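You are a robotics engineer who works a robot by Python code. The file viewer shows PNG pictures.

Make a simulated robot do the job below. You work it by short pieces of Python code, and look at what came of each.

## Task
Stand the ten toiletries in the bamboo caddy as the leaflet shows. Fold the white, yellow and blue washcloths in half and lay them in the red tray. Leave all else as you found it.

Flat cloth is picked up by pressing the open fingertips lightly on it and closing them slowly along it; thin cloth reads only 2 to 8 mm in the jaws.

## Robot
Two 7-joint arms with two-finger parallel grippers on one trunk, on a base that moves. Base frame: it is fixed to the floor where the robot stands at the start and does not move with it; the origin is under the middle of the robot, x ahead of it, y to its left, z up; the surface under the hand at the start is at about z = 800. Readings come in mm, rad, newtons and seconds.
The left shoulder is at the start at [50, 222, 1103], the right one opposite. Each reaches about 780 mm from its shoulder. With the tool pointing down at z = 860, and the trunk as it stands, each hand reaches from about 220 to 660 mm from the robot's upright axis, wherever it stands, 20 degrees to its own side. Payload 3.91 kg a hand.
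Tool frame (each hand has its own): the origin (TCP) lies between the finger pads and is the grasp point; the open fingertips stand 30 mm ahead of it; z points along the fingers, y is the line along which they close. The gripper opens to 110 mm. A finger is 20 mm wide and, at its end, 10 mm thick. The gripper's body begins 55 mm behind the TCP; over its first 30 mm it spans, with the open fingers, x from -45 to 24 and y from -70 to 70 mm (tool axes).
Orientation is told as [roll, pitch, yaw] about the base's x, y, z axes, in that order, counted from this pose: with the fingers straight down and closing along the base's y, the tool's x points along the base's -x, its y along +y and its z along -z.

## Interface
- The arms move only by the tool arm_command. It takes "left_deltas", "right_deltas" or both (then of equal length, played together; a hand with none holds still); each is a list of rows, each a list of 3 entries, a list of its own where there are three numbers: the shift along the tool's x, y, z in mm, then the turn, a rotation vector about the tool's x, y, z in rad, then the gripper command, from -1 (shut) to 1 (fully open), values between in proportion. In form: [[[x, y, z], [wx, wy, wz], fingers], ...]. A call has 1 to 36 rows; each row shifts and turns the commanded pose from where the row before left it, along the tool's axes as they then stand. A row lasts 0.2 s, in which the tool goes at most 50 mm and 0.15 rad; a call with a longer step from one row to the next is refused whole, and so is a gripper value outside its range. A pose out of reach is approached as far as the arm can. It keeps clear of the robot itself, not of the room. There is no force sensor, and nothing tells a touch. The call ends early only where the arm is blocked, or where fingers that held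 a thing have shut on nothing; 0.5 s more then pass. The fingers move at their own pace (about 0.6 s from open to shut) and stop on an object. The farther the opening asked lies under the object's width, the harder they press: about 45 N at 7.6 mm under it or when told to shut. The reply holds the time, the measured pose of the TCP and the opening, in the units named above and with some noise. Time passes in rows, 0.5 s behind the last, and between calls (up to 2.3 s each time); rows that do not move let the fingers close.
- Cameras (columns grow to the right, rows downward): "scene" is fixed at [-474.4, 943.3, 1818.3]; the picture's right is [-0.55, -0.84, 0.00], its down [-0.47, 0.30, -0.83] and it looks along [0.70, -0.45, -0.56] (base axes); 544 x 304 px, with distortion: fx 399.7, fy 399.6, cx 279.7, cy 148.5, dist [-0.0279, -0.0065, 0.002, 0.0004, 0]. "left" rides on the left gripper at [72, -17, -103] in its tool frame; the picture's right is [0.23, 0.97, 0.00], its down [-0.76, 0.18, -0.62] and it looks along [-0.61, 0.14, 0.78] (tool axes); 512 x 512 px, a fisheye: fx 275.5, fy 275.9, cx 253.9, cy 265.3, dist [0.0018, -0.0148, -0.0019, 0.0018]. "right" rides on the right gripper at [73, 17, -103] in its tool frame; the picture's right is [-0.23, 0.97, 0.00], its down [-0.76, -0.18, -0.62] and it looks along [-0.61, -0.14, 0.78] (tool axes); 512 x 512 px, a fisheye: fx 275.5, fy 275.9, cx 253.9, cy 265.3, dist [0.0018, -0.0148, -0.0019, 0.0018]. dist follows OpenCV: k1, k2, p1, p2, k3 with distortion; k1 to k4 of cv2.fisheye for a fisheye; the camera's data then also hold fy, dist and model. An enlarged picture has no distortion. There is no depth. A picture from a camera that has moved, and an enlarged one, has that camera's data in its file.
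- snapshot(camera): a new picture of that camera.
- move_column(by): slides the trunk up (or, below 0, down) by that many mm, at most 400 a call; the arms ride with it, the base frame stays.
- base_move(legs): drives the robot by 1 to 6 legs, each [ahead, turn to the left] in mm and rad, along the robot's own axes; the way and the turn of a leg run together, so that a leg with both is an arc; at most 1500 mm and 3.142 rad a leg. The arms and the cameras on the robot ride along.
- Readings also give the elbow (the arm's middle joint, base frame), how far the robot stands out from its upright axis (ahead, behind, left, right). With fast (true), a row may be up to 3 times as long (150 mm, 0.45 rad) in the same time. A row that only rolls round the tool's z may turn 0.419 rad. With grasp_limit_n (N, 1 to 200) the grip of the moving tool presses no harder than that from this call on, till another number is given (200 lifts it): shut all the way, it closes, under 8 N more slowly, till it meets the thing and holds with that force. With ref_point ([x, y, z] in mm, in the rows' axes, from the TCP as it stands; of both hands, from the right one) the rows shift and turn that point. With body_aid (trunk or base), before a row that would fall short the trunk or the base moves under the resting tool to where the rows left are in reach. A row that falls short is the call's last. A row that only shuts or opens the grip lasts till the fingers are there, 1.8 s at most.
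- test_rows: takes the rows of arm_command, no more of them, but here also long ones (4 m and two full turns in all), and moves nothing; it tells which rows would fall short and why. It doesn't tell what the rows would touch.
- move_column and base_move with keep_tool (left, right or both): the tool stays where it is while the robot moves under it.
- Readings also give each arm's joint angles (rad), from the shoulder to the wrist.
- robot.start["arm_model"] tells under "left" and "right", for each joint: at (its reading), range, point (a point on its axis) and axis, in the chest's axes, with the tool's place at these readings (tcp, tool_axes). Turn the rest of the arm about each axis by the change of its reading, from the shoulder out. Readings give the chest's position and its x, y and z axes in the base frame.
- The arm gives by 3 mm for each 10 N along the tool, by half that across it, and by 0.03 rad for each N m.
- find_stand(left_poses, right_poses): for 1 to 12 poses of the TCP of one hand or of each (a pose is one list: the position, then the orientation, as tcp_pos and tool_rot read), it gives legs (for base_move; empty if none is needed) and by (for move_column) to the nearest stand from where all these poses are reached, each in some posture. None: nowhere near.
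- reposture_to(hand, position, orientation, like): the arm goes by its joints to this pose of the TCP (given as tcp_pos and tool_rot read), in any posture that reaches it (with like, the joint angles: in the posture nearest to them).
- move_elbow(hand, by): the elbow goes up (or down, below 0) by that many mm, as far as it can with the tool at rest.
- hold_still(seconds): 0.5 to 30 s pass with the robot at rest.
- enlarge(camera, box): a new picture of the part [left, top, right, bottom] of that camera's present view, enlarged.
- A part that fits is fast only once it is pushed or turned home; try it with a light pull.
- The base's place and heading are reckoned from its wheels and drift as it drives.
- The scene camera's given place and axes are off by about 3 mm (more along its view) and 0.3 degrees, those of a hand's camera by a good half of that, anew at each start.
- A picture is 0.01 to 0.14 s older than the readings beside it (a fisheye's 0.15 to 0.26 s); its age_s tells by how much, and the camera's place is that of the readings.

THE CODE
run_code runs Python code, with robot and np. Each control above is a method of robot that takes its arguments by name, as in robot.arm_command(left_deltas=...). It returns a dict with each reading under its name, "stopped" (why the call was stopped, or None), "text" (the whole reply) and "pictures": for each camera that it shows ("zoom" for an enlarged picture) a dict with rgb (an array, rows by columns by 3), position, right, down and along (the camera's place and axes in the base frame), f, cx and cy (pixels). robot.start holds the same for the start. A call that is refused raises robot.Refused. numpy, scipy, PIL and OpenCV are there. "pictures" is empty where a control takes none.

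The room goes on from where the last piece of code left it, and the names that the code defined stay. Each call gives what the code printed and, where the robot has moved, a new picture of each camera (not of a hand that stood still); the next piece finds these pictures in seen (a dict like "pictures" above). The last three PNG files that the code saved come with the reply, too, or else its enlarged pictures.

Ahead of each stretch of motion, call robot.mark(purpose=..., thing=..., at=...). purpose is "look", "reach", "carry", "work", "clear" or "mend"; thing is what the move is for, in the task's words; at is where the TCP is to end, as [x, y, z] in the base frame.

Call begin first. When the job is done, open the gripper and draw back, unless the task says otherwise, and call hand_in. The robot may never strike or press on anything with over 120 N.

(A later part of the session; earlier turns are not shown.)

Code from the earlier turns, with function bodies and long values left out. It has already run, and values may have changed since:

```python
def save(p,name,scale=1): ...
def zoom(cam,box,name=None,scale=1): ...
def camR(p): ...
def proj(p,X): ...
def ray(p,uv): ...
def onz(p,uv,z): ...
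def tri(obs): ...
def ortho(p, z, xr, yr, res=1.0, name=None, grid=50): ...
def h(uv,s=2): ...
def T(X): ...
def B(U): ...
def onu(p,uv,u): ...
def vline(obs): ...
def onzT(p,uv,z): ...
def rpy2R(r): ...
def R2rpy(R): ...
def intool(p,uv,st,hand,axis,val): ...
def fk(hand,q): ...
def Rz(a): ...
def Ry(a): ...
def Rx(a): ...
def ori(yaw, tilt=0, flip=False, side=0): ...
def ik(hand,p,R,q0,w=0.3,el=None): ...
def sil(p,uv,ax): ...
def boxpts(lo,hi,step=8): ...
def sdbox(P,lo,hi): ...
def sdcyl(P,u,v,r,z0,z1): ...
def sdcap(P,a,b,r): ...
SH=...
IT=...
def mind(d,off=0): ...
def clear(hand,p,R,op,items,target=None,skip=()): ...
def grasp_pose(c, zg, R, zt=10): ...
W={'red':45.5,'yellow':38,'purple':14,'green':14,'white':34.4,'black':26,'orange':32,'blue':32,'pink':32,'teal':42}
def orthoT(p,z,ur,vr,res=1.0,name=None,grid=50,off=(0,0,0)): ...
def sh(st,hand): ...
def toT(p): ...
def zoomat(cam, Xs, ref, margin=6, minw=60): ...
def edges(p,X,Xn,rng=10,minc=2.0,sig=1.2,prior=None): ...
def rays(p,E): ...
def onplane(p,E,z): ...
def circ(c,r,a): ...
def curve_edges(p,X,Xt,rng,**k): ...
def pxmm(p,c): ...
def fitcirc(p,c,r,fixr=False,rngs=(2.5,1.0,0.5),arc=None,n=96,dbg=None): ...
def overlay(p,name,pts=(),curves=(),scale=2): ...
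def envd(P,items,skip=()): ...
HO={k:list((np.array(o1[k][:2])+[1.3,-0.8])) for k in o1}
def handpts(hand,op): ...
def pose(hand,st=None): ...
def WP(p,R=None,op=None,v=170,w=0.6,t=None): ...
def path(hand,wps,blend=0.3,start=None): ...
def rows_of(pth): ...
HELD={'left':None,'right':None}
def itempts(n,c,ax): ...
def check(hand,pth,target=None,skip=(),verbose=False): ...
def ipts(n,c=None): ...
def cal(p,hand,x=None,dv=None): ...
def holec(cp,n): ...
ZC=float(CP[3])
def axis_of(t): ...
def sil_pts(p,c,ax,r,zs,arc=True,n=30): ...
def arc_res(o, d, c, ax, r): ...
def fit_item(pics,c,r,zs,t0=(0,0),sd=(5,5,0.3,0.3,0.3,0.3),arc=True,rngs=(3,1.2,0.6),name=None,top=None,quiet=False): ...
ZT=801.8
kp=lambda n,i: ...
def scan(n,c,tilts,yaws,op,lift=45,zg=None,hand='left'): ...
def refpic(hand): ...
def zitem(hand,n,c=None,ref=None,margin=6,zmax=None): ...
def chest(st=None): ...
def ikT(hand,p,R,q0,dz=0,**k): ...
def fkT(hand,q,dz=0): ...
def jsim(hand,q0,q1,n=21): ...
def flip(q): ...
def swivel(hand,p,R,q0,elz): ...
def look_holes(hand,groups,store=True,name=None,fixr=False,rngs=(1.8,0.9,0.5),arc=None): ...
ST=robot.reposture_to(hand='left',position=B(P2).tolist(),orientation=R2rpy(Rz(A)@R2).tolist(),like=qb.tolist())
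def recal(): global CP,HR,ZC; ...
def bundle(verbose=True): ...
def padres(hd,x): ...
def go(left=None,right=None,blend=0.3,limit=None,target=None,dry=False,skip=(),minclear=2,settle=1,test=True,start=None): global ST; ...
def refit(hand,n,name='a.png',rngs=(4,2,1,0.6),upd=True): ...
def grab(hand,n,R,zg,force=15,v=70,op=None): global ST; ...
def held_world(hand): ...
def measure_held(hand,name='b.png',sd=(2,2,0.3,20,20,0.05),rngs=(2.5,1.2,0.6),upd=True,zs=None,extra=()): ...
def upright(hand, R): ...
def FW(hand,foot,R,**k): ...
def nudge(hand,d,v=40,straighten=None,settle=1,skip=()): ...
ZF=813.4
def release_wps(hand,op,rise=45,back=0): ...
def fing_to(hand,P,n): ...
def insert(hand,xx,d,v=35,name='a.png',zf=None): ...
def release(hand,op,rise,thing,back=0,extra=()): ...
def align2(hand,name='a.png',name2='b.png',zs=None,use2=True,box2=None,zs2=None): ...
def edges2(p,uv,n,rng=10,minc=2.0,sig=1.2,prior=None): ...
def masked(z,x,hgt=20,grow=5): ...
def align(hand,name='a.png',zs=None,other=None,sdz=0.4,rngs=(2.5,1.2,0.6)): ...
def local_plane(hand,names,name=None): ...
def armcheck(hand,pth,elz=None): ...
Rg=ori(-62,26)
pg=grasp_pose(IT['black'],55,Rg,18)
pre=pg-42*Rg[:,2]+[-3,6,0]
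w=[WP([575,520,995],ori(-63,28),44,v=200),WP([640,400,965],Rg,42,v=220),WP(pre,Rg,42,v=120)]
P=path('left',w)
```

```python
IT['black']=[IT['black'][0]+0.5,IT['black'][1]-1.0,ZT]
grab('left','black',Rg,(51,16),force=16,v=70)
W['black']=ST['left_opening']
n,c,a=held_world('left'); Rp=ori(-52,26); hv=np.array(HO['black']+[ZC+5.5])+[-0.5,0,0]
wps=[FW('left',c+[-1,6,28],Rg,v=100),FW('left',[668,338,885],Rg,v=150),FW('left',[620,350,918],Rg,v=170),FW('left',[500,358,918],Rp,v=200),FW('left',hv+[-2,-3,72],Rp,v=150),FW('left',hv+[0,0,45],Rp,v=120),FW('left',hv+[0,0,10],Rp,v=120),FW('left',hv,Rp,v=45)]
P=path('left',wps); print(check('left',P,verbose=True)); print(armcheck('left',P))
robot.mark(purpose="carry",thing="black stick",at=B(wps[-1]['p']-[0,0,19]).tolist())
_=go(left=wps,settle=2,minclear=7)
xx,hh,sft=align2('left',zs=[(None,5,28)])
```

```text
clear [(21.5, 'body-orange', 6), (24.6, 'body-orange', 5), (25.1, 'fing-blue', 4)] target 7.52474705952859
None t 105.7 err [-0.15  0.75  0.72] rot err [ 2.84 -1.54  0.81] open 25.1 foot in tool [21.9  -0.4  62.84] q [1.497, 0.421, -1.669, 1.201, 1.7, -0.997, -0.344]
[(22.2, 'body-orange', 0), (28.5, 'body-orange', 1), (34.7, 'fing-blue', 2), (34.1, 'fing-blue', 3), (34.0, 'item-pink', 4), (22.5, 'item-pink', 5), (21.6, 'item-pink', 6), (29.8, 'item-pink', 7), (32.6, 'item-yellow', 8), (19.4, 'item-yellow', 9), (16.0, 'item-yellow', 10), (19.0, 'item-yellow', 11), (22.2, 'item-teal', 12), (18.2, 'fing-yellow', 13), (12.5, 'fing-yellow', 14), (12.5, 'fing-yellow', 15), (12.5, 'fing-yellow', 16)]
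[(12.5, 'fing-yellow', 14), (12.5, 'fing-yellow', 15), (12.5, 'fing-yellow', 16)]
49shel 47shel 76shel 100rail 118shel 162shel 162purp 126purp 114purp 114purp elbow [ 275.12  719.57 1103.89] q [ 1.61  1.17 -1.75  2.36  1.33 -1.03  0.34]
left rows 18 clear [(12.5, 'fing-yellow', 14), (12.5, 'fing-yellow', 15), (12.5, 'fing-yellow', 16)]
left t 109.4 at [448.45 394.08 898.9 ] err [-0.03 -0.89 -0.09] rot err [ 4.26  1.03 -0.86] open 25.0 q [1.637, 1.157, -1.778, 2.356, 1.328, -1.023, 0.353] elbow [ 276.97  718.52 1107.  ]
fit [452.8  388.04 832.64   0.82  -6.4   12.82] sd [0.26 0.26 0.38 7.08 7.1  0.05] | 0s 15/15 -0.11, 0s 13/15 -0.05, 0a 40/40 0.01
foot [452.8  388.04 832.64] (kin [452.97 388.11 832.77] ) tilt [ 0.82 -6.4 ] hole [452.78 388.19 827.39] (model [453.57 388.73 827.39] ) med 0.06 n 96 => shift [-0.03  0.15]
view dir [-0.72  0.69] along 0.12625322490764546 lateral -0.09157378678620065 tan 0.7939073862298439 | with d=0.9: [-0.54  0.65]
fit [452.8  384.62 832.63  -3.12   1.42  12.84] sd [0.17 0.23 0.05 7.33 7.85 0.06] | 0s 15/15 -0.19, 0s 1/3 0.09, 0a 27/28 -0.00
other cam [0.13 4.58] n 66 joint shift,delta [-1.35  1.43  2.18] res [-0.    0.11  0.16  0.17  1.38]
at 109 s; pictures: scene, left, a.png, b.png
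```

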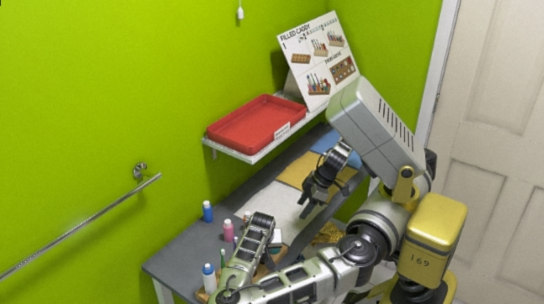

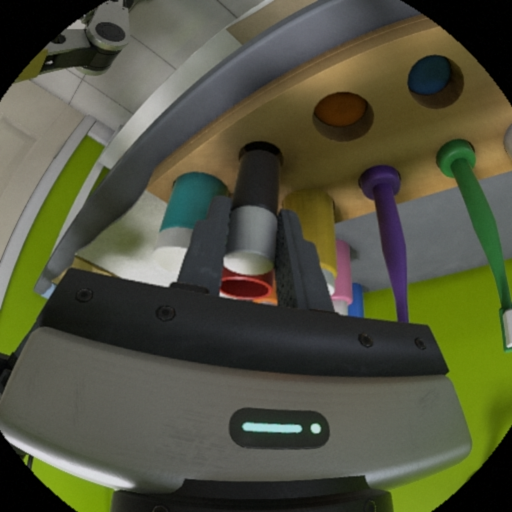

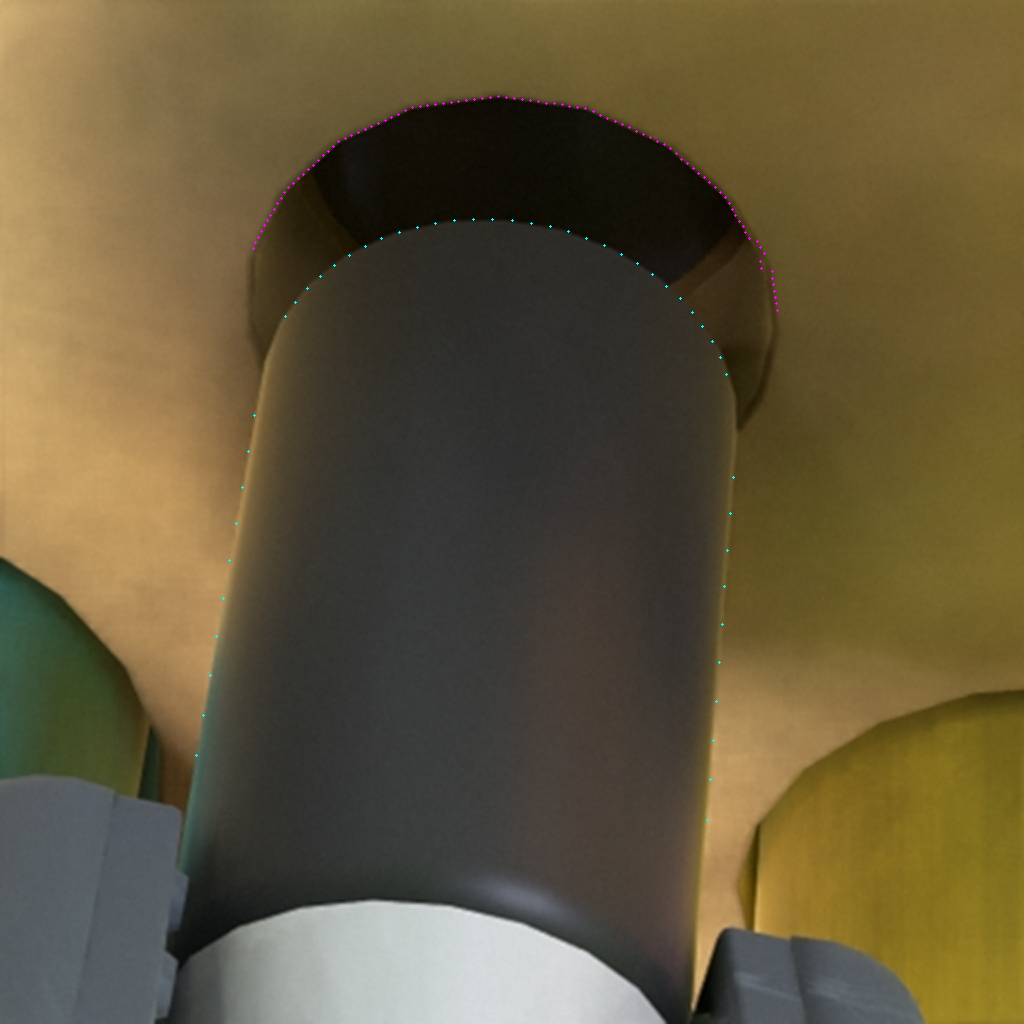

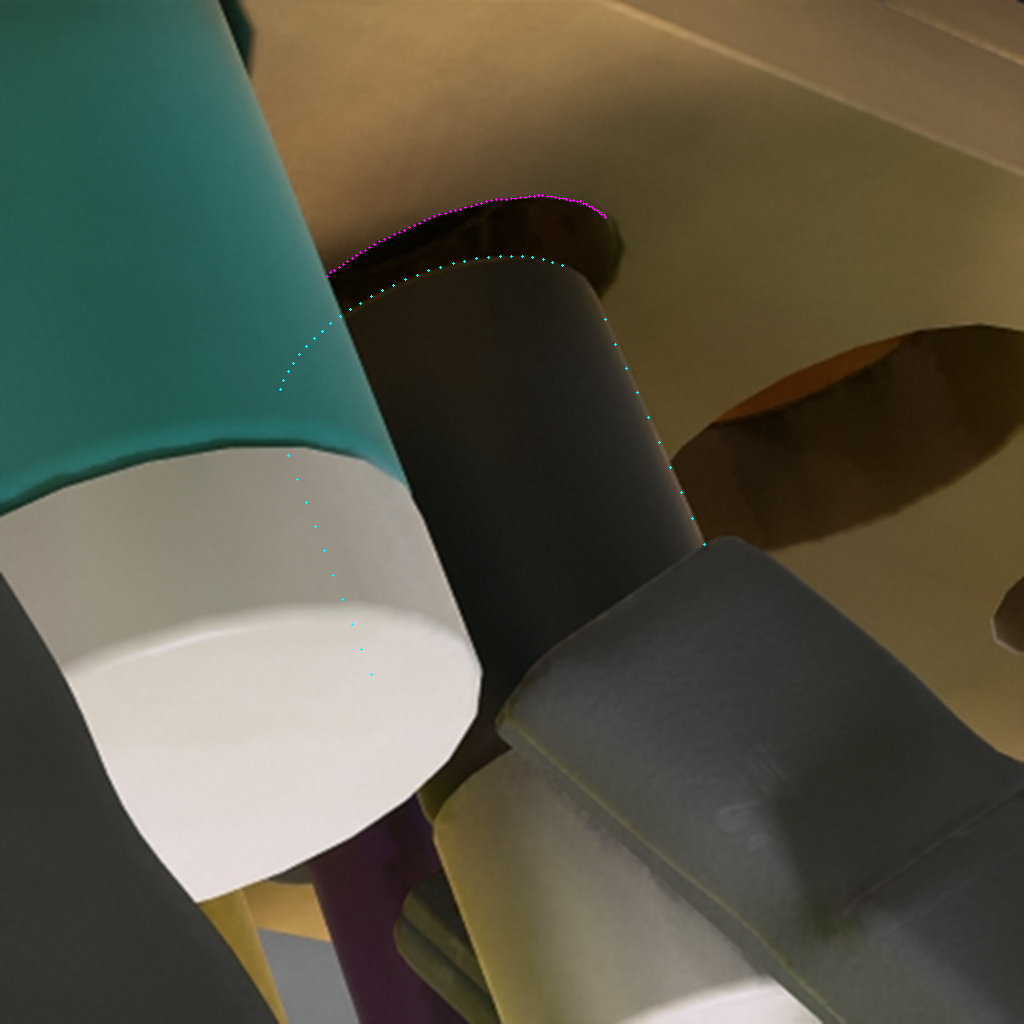

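```python
_=nudge('left',[-1.4,1.45,-1.2],v=15,settle=2)
xx,hh,sft=align2('left',zs=[(None,5,28)])
```

```text
left rows 5 clear [(12.0, 'fing-teal', 0), (12.5, 'fing-teal', 1), (13.3, 'fing-teal', 2)]
left t 110.5 at [447.24 396.17 898.  ] err [0.19 0.65 0.3 ] rot err [-0. -0.  0.] open 25.0 q [1.634, 1.168, -1.78, 2.361, 1.326, -1.021, 0.346] elbow [ 274.18  719.63 1107.  ]
fit [451.75 390.21 831.76   0.71  -6.69  12.83] sd [0.26 0.25 0.37 7.07 7.1  0.05] | 0s 15/15 -0.13, 0s 15/15 -0.04, 0a 40/40 0.01
foot [451.75 390.21 831.76] (kin [451.76 390.21 831.87] ) tilt [ 0.71 -6.69] hole [452.6  388.39 827.39] (model [453.57 388.73 827.39] ) med 0.06 n 96 => shift [ 0.85 -1.82]
view dir [-0.71  0.7 ] along -1.8816378018875684 lateral 0.7060104205207932 tan 0.8145700593378209 | with d=0.9: [ 0.33 -1.31]
fit [452.13 386.46 831.76  -3.24   1.18  12.85] sd [0.17 0.22 0.05 7.4  7.86 0.06] | 0s 15/15 -0.18, 0s 4/9 0.14, 0a 30/32 0.01
other cam [0.81 2.92] n 67 joint shift,delta [-0.63 -0.39  2.32] res [0.01 0.17 0.27 0.08 1.52]
at 111 s; pictures: scene, a.png, b.png
```

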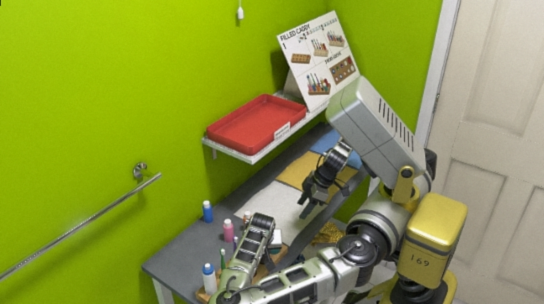

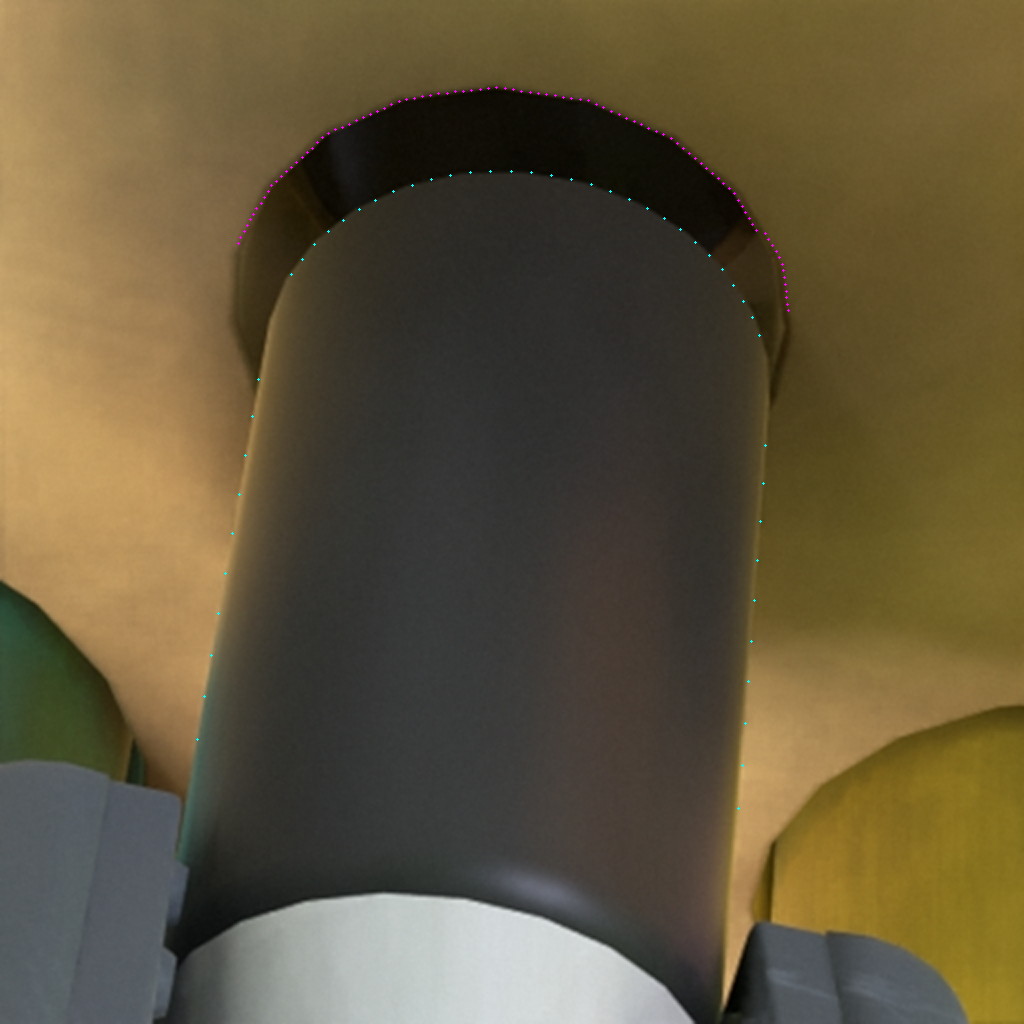

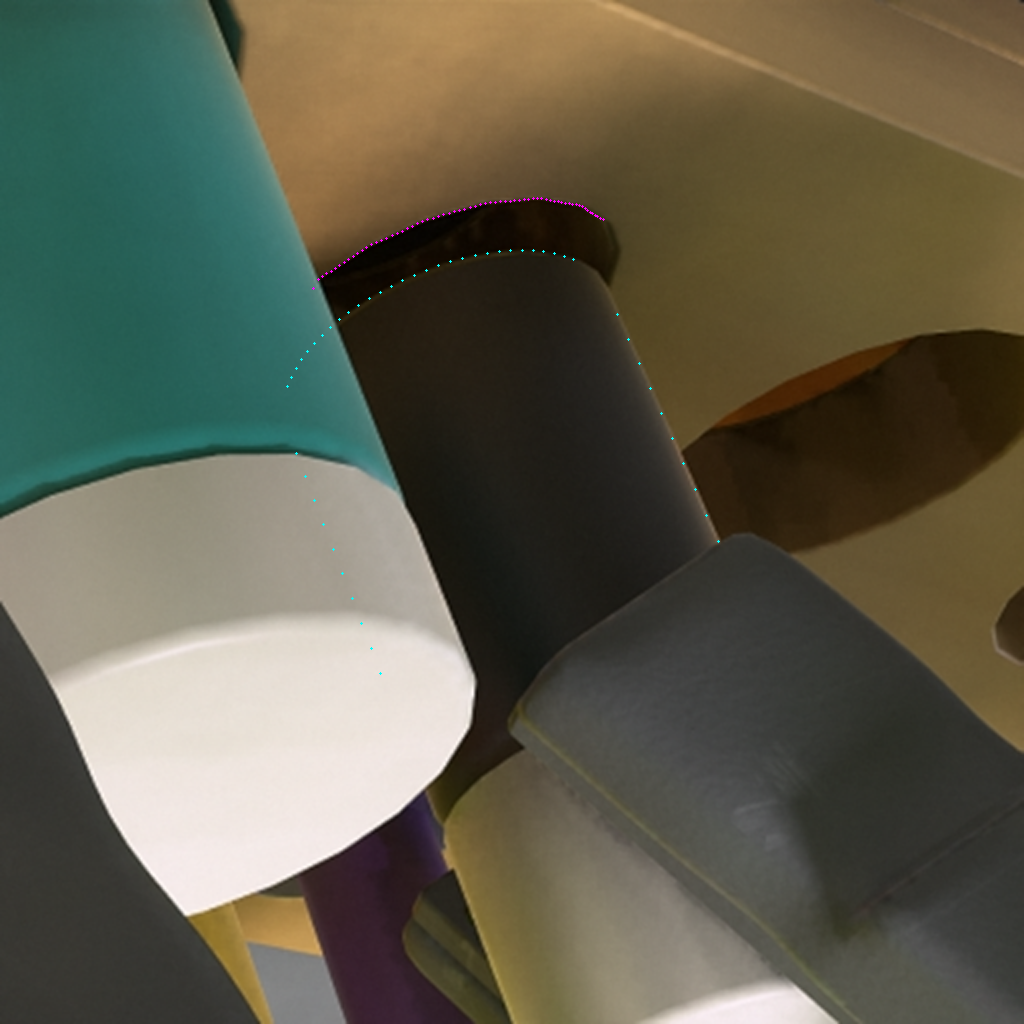

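```python
insert('left',xx,(-0.55,-0.4),zf=814.5,v=32)
```

```text
left rows 6 clear [(13.9, 'fing-yellow', 0), (14.2, 'fing-teal', 2), (14.2, 'fing-teal', 3)]
left t 111.9 at [446.5  394.85 880.8 ] err [-0.19 -0.92  0.06] rot err [-0. -0.  0.] open 25.0 q [1.588, 1.157, -1.803, 2.354, 1.26, -0.99, 0.365] elbow [ 276.97  718.52 1100.  ]
at 112 s; pictures: scene, left, a.png
```

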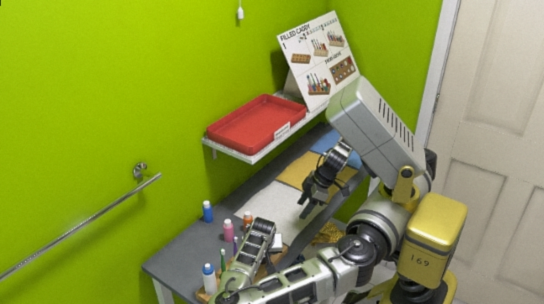

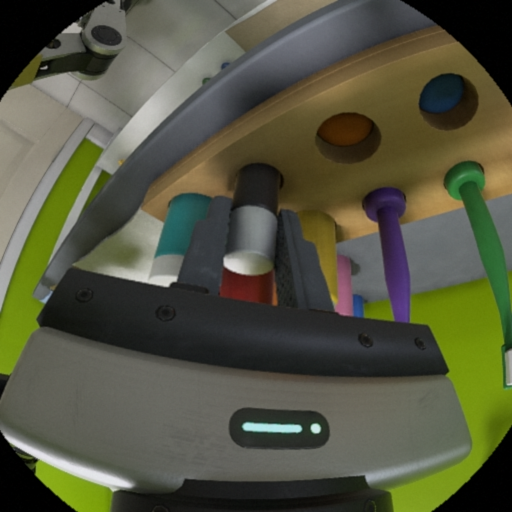

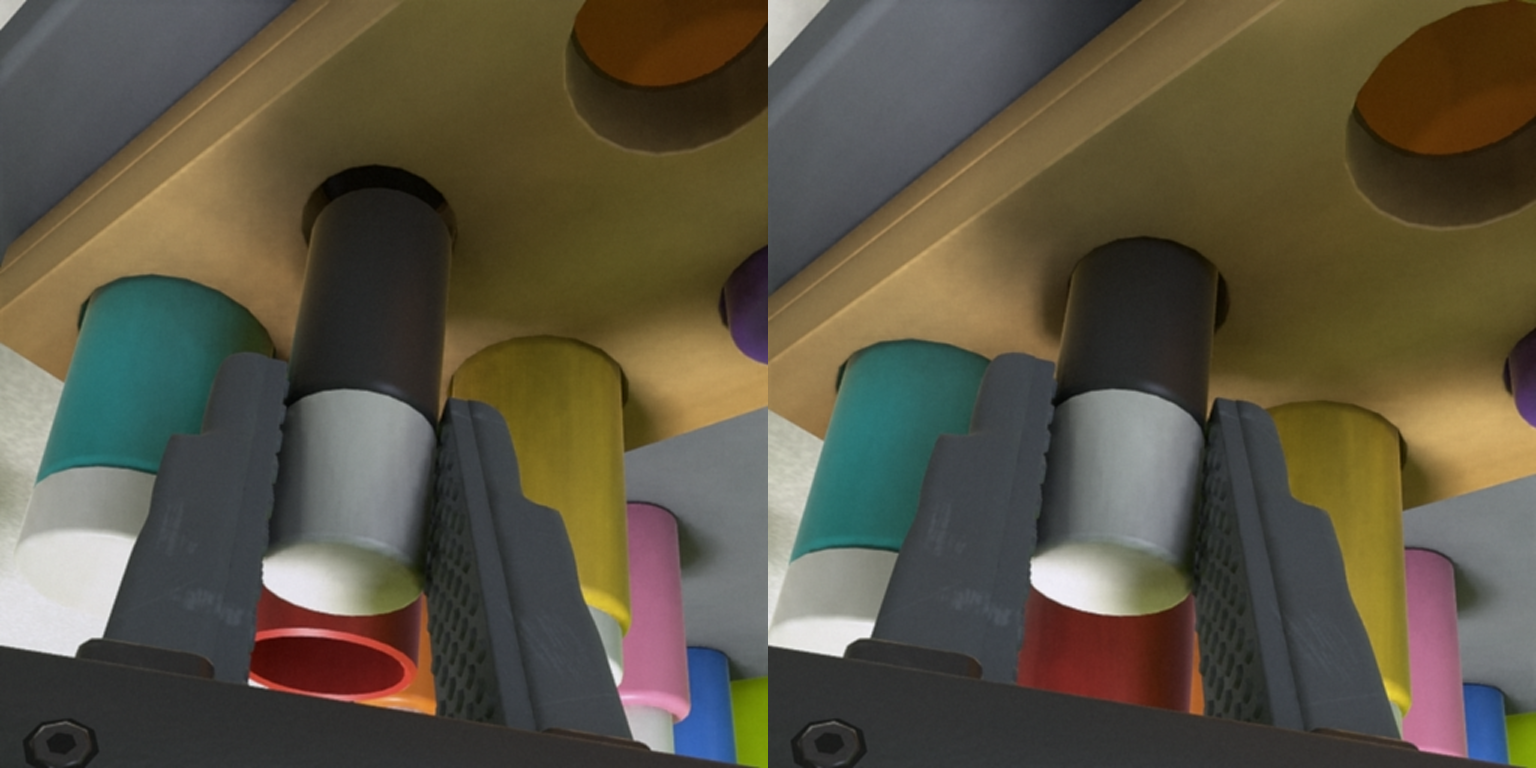

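```python
release('left',35,66,"black stick",back=0)
IT['orange']=[587.3,294.4,ZT]; SH['orange']=SH['blue']=SH['pink']=[(16,0,68),(10.5,68,86)]
scan('orange',IT['orange'],(16,20,24,28),(-105,-95,-85,-75,-65,-55,-45,-30,-15,0),46,lift=35,zg=(52,15))
scan('orange',HO['orange']+[ZF],(16,20,24,28),(-75,-65,-55,-45,-35,-25,-15),41,lift=0,zg=(52,15))
```

```text
fingers to item [-1.5, 0.4, 2.1, 2.7, 2.8, 18.2, 30.4]
left rows 6 clear [(11.1, 'fing-yellow', 3), (11.1, 'fing-yellow', 4), (11.7, 'fing-yellow', 2)]
left t 113.9 at [446.35 394.48 946.8 ] err [-0.15 -0.37  0.  ] rot err [-0. -0.  2.] open 36.0 q [1.777, 1.169, -1.724, 2.37, 1.506, -1.112, 0.328] elbow [ 272.33  720.37 1126.  ]
orange 16 -105:16wshe -95:18fcad -85:17fcad -75:16wshe -65:13wshe -55:9wshe -45:5wshe -30:-2wshe -15:-8wshe 0:-13wshe
orange 20 -105:18fcad -95:17fcad -85:17fcad -75:13bpur -65:17bpur -55:17fpin -45:17fpin -30:11wshe -15:5wshe 0:-0wshe
orange 24 -105:18fcad -95:17fcad -85:16fred -75:4bpur -65:7bpur -55:12byel -45:12byel -30:20fpin -15:18wshe 0:13wshe
orange 28 -105:18fcad -95:17fcad -85:15fred -75:-3bpur -65:0bpur -55:2byel -45:4byel -30:11btea -15:11btea 0:18btea
orange 16 -75:2bpur -65:12bpur -55:12bpur -45:15bpur -35:13fbla -25:11fbla -15:9fbla
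orange 20 -75:7bgre -65:13bgre -55:16bpur -45:15fbla -35:12fbla -25:11fbla -15:10fbla
orange 24 -75:7bgre -65:13bgre -55:17bgre -45:14fbla -35:11fbla -25:11fbla -15:10fbla
orange 28 -75:7bgre -65:13bgre -55:17fpur -45:14fbla -35:11fbla -25:11fbla -15:10fbla
at 114 s; pictures: scene, left
```

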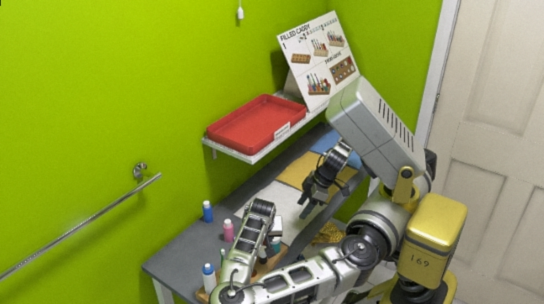

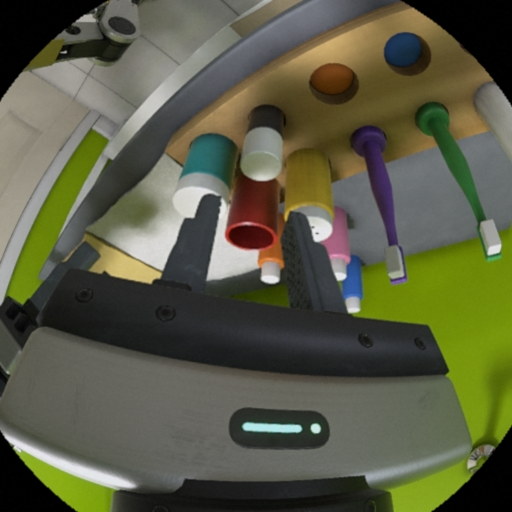

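```python
Rg=ori(-50,22); pg=grasp_pose(IT['orange'],52,Rg,15); pre=pg-45*Rg[:,2]+[0,0,8]
w=[WP([500,345,955],ori(-50,24),44,v=160),WP(pre+[-12,10,16],Rg,47,v=160),WP(pre,Rg,47,v=90)]
P=path('left',w); print(fing_to('left',P,'orange')); print(check('left',P,verbose=True)); print(armcheck('left',P)); print(armcheck('left',[(pg,Rg,42),(pg+[0,0,35],Rg,42)],1150))
robot.mark(purpose="reach",thing="orange bottle",at=B(pg).tolist())
_=go(left=w,settle=2,minclear=8)
xx=refit('left','orange')
```

```text
[139.0, 130.3, 108.6, 84.3, 60.9, 38.4, 23.3, 15.4, 13.9]
[(27.1, 'fing-yellow', 0), (23.2, 'fing-yellow', 1), (19.9, 'fing-yellow', 2), (22.0, 'fing-yellow', 3), (30.6, 'fing-yellow', 4), (22.6, 'fing-red', 5), (22.8, 'fing-red', 6), (15.4, 'fing-orange', 7), (13.9, 'fing-orange', 8)]
[(13.9, 'fing-orange', 8), (15.4, 'fing-orange', 7), (19.9, 'fing-yellow', 2)]
154purp 146purp 104shel 57shel 44shel 44shel elbow [ 387.31  616.76 1125.18] q [ 1.68  0.65 -1.74  1.78  1.53 -1.09  0.29]
37shel 28shel elbow [ 396.81  594.82 1150.  ] q [ 1.78  0.56 -1.92  1.72  1.61 -0.94  0.29]
left rows 10 clear [(13.9, 'fing-orange', 8), (13.9, 'fing-orange', 9), (13.9, 'fing-orange', 10)]
left t 115.9 at [573.35 310.98 917.1 ] err [ 0.5  -0.64 -0.33] rot err [-0.02 -0.02 -0.94] open 46.1 q [1.674, 0.646, -1.733, 1.78, 1.524, -1.086, 0.29] elbow [ 387.92  616.11 1125.  ]
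fit [587.05 293.67 801.8    0.     0.    15.79] sd [0.1  0.1  0.01 0.01 0.01 0.07] | 0s 15/15 -0.04, 0s 14/15 -0.11, 0a 40/40 0.00
orange moved [-0.25 -0.73]
at 116 s; pictures: scene, left, a.png
```

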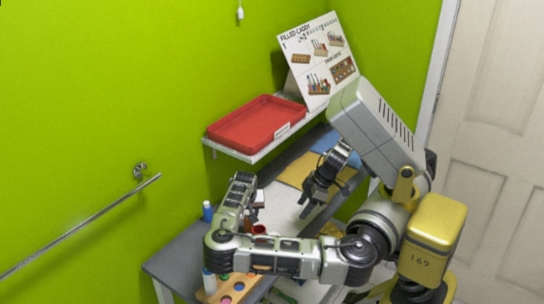

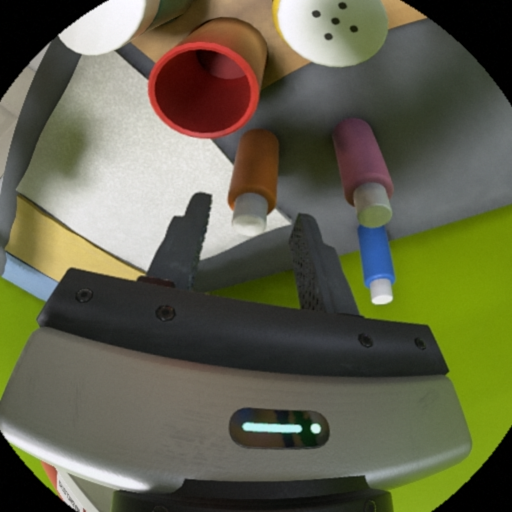

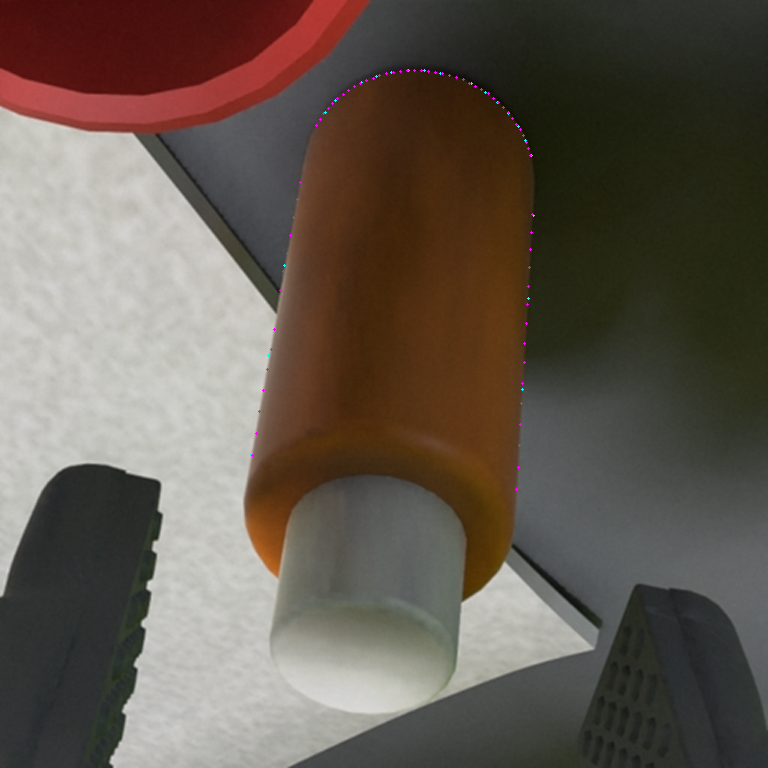

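```python
IT['orange']=[IT['orange'][0]+0.7,IT['orange'][1]-0.9,ZT]
grab('left','orange',Rg,(52,15),force=15,v=70)
W['orange']=ST['left_opening']
n,c,a=held_world('left'); Rp=ori(-50,22); hv=np.array(HO['orange']+[ZC+4.8])+[-1.2,0,0]
wps=[FW('left',c+[-2,5,35],Rg,v=110),FW('left',[572,322,895],Rg,v=150),FW('left',[535,338,912],Rg,v=170),FW('left',[462,372,912],Rp,v=200),FW('left',hv+[-3,-4,72],Rp,v=170),FW('left',hv+[0,0,45],Rp,v=120),FW('left',hv+[0,0,10],Rp,v=120),FW('left',hv,Rp,v=45)]
P=path('left',wps); print(check('left',P,verbose=True)); print(armcheck('left',P))
robot.mark(purpose="carry",thing="orange bottle",at=B(wps[-1]['p']-[0,0,18]).tolist())
_=go(left=wps,settle=2,minclear=9)
xx,hh,sft=align2('left',zs=[(None,5,28)])
```

```text
clear [(16.4, 'body-yellow', 6), (16.8, 'fing-pink', 4), (17.0, 'fing-pink', 5)] target 7.170104036645348
None t 118.9 err [-0.4   0.29  0.29] rot err [-0.02 -0.02 -0.94] open 30.7 foot in tool [19.15  0.13 63.66] q [1.573, 0.578, -1.763, 1.698, 1.436, -1.011, 0.297]
[(16.7, 'body-yellow', 0), (23.8, 'body-yellow', 1), (27.8, 'fing-pink', 2), (30.7, 'fing-pink', 3), (27.3, 'body-shelf', 4), (17.2, 'item-red', 5), (22.8, 'item-yellow', 6), (13.7, 'item-yellow', 7), (15.6, 'item-yellow', 8), (23.2, 'item-yellow', 9), (22.7, 'item-black', 10), (22.8, 'fing-purple', 11), (25.5, 'fing-purple', 12), (19.5, 'fing-black', 13), (19.2, 'fing-black', 14), (19.2, 'fing-black', 15)]
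[(13.7, 'item-yellow', 7), (15.6, 'item-yellow', 8), (16.7, 'body-yellow', 0)]
36shel 32shel 52shel 101shel 165shel 175gree 142gree 116gree 114gree elbow [ 233.21  737.32 1106.12] q [ 1.65  1.32 -1.78  2.32  1.44 -1.09  0.15]
left rows 17 clear [(13.7, 'item-yellow', 7), (15.6, 'item-yellow', 8), (16.7, 'body-yellow', 0)]
left t 122.4 at [448.29 451.42 897.8 ] err [-0.3   0.11 -0.59] rot err [-0.    0.   -0.94] open 30.6 q [1.642, 1.319, -1.765, 2.32, 1.443, -1.087, 0.15] elbow [ 232.76  737.23 1105.  ]
fit [451.05 447.39 831.26  -0.37  -0.6   15.79] sd [0.24 0.22 0.38 7.62 7.46 0.06] | 0s 15/15 -0.24, 0s 8/15 -0.19, 0a 40/40 0.02
foot [451.05 447.39 831.26] (kin [452.3  446.83 831.6 ] ) tilt [-0.37 -0.6 ] hole [453.19 446.14 827.39] (model [453.8  446.73 827.39] ) med 0.08 n 96 => shift [ 2.13 -1.25]
view dir [-0.75  0.67] along -2.4278921010807277 lateral -0.48348525332993536 tan 0.7076033651638086 | with d=0.9: [ 1.66 -0.83]
fit [450.84 444.91 831.26  -1.04  -1.07  15.86] sd [0.17 0.26 0.05 7.   7.77 0.06] | 0s 15/15 0.04, 0s 1/6 -0.12, 0a 35/40 0.01
other cam [2.32 2.47] n 74 joint shift,delta [ 1.2  -0.42  1.66] res [-0.    0.07  0.11  0.1   0.86]
at 122 s; pictures: scene, left, a.png, b.png
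```

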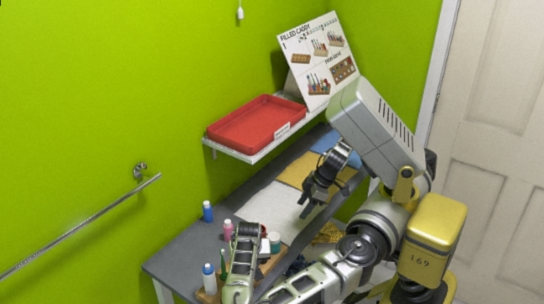

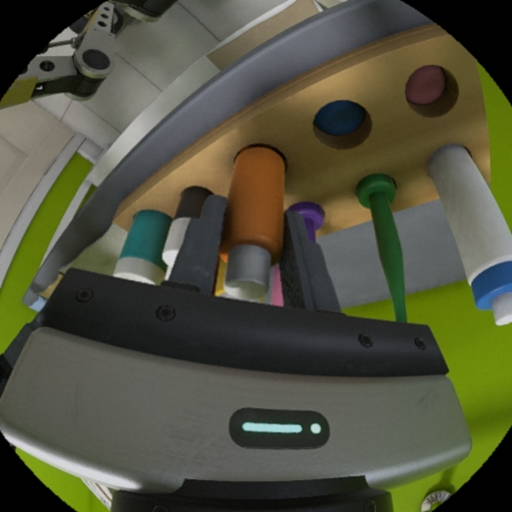

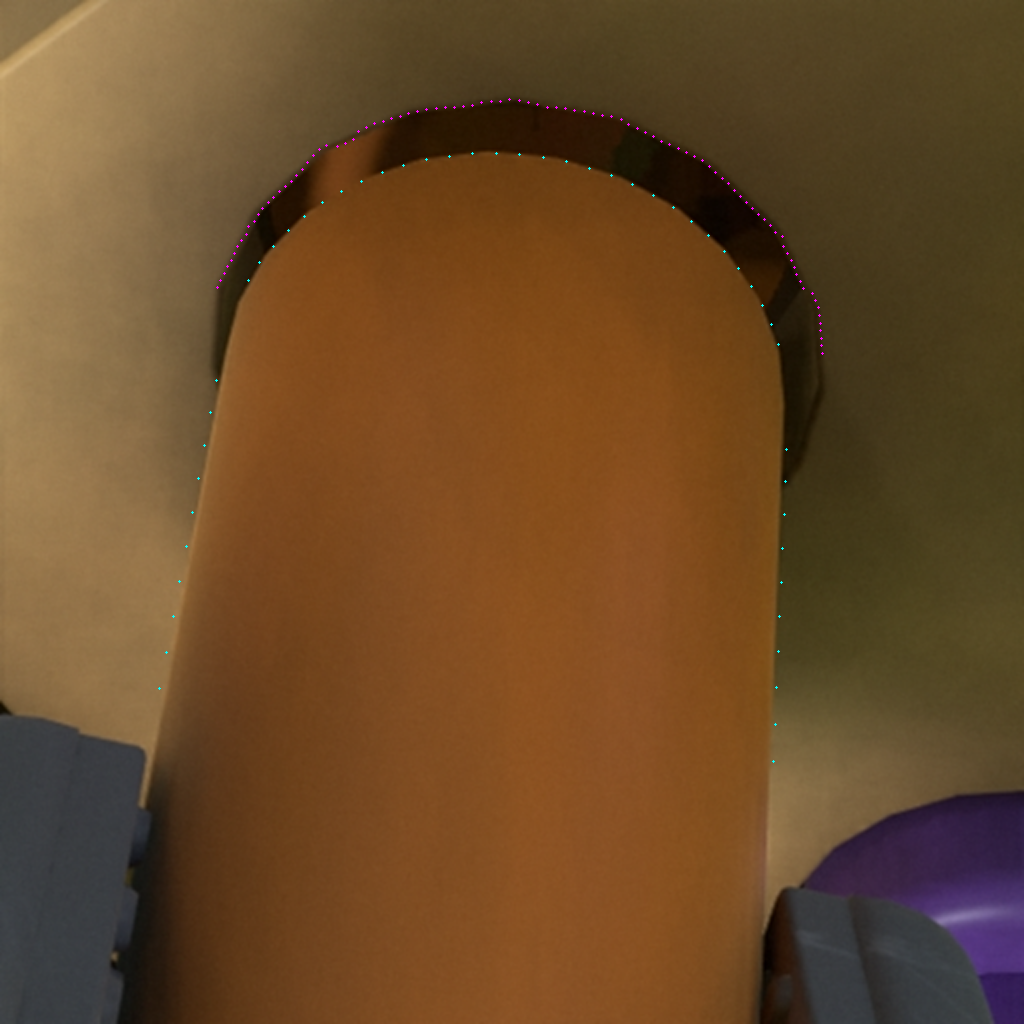

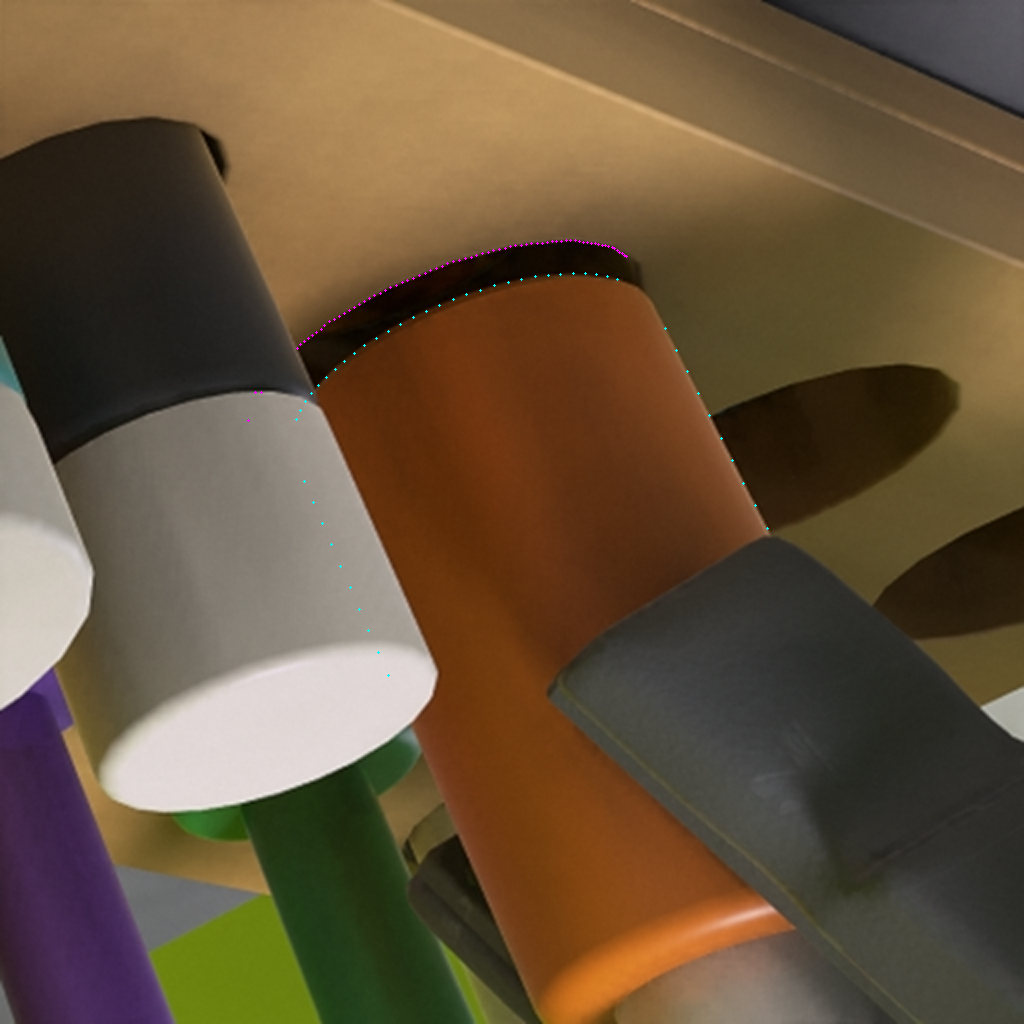

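```python
_=nudge('left',[1.15,-0.4,-0.8],v=12,settle=2)
xx,hh,sft=align2('left',zs=[(None,5,28)],name='c.png',name2='b.png')
if np.linalg.norm(sft)<0.8: insert('left',xx,sft*0.9,zf=813.9,v=32)
```

```text
left rows 5 clear [(18.7, 'fing-black', 3), (18.7, 'fing-black', 4), (18.7, 'fing-black', 5)]
left t 123.6 at [449.67 451.09 897.6 ] err [0.22 0.07 0.6 ] rot err [-0.  0.  0.] open 30.6 q [1.642, 1.316, -1.765, 2.314, 1.445, -1.087, 0.148] elbow [ 233.69  736.86 1105.  ]
fit [452.44 446.91 831.06  -0.38  -0.7   15.79] sd [0.24 0.22 0.38 7.61 7.44 0.06] | 0s 15/15 -0.21, 0s 8/15 -0.19, 0a 40/40 0.02
foot [452.44 446.91 831.06] (kin [453.67 446.5  831.4 ] ) tilt [-0.38 -0.7 ] hole [453.28 445.91 827.39] (model [453.8  446.73 827.39] ) med 0.07 n 96 => shift [ 0.84 -0.99]
view dir [-0.74  0.67] along -1.2903258894783427 lateral 0.17470870260568053 tan 0.6998088755017435 | with d=0.9: [ 0.37 -0.57]
fit [452.13 444.43 831.06   0.12  -1.57  15.83] sd [0.17 0.26 0.05 6.96 7.75 0.05] | 0s 15/15 -0.01, 0s 4/13 -0.12, 0a 36/40 0.01
other cam [1.12 3.25] n 75 joint shift,delta [-0.19 -0.06  1.88] res [-0.    0.07  0.1   0.15  1.08]
left rows 5 clear [(18.3, 'body-green', 3), (18.3, 'body-green', 4), (18.3, 'body-green', 5)]
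left t 124.9 at [449.76 451.05 880.1 ] err [ 0.26  0.02 -0.34] rot err [-0.  0.  0.] open 30.6 q [1.597, 1.307, -1.787, 2.304, 1.389, -1.045, 0.157] elbow [ 236.47  735.75 1100.  ]
at 125 s; pictures: scene, left, c.png, b.png, a.png
```

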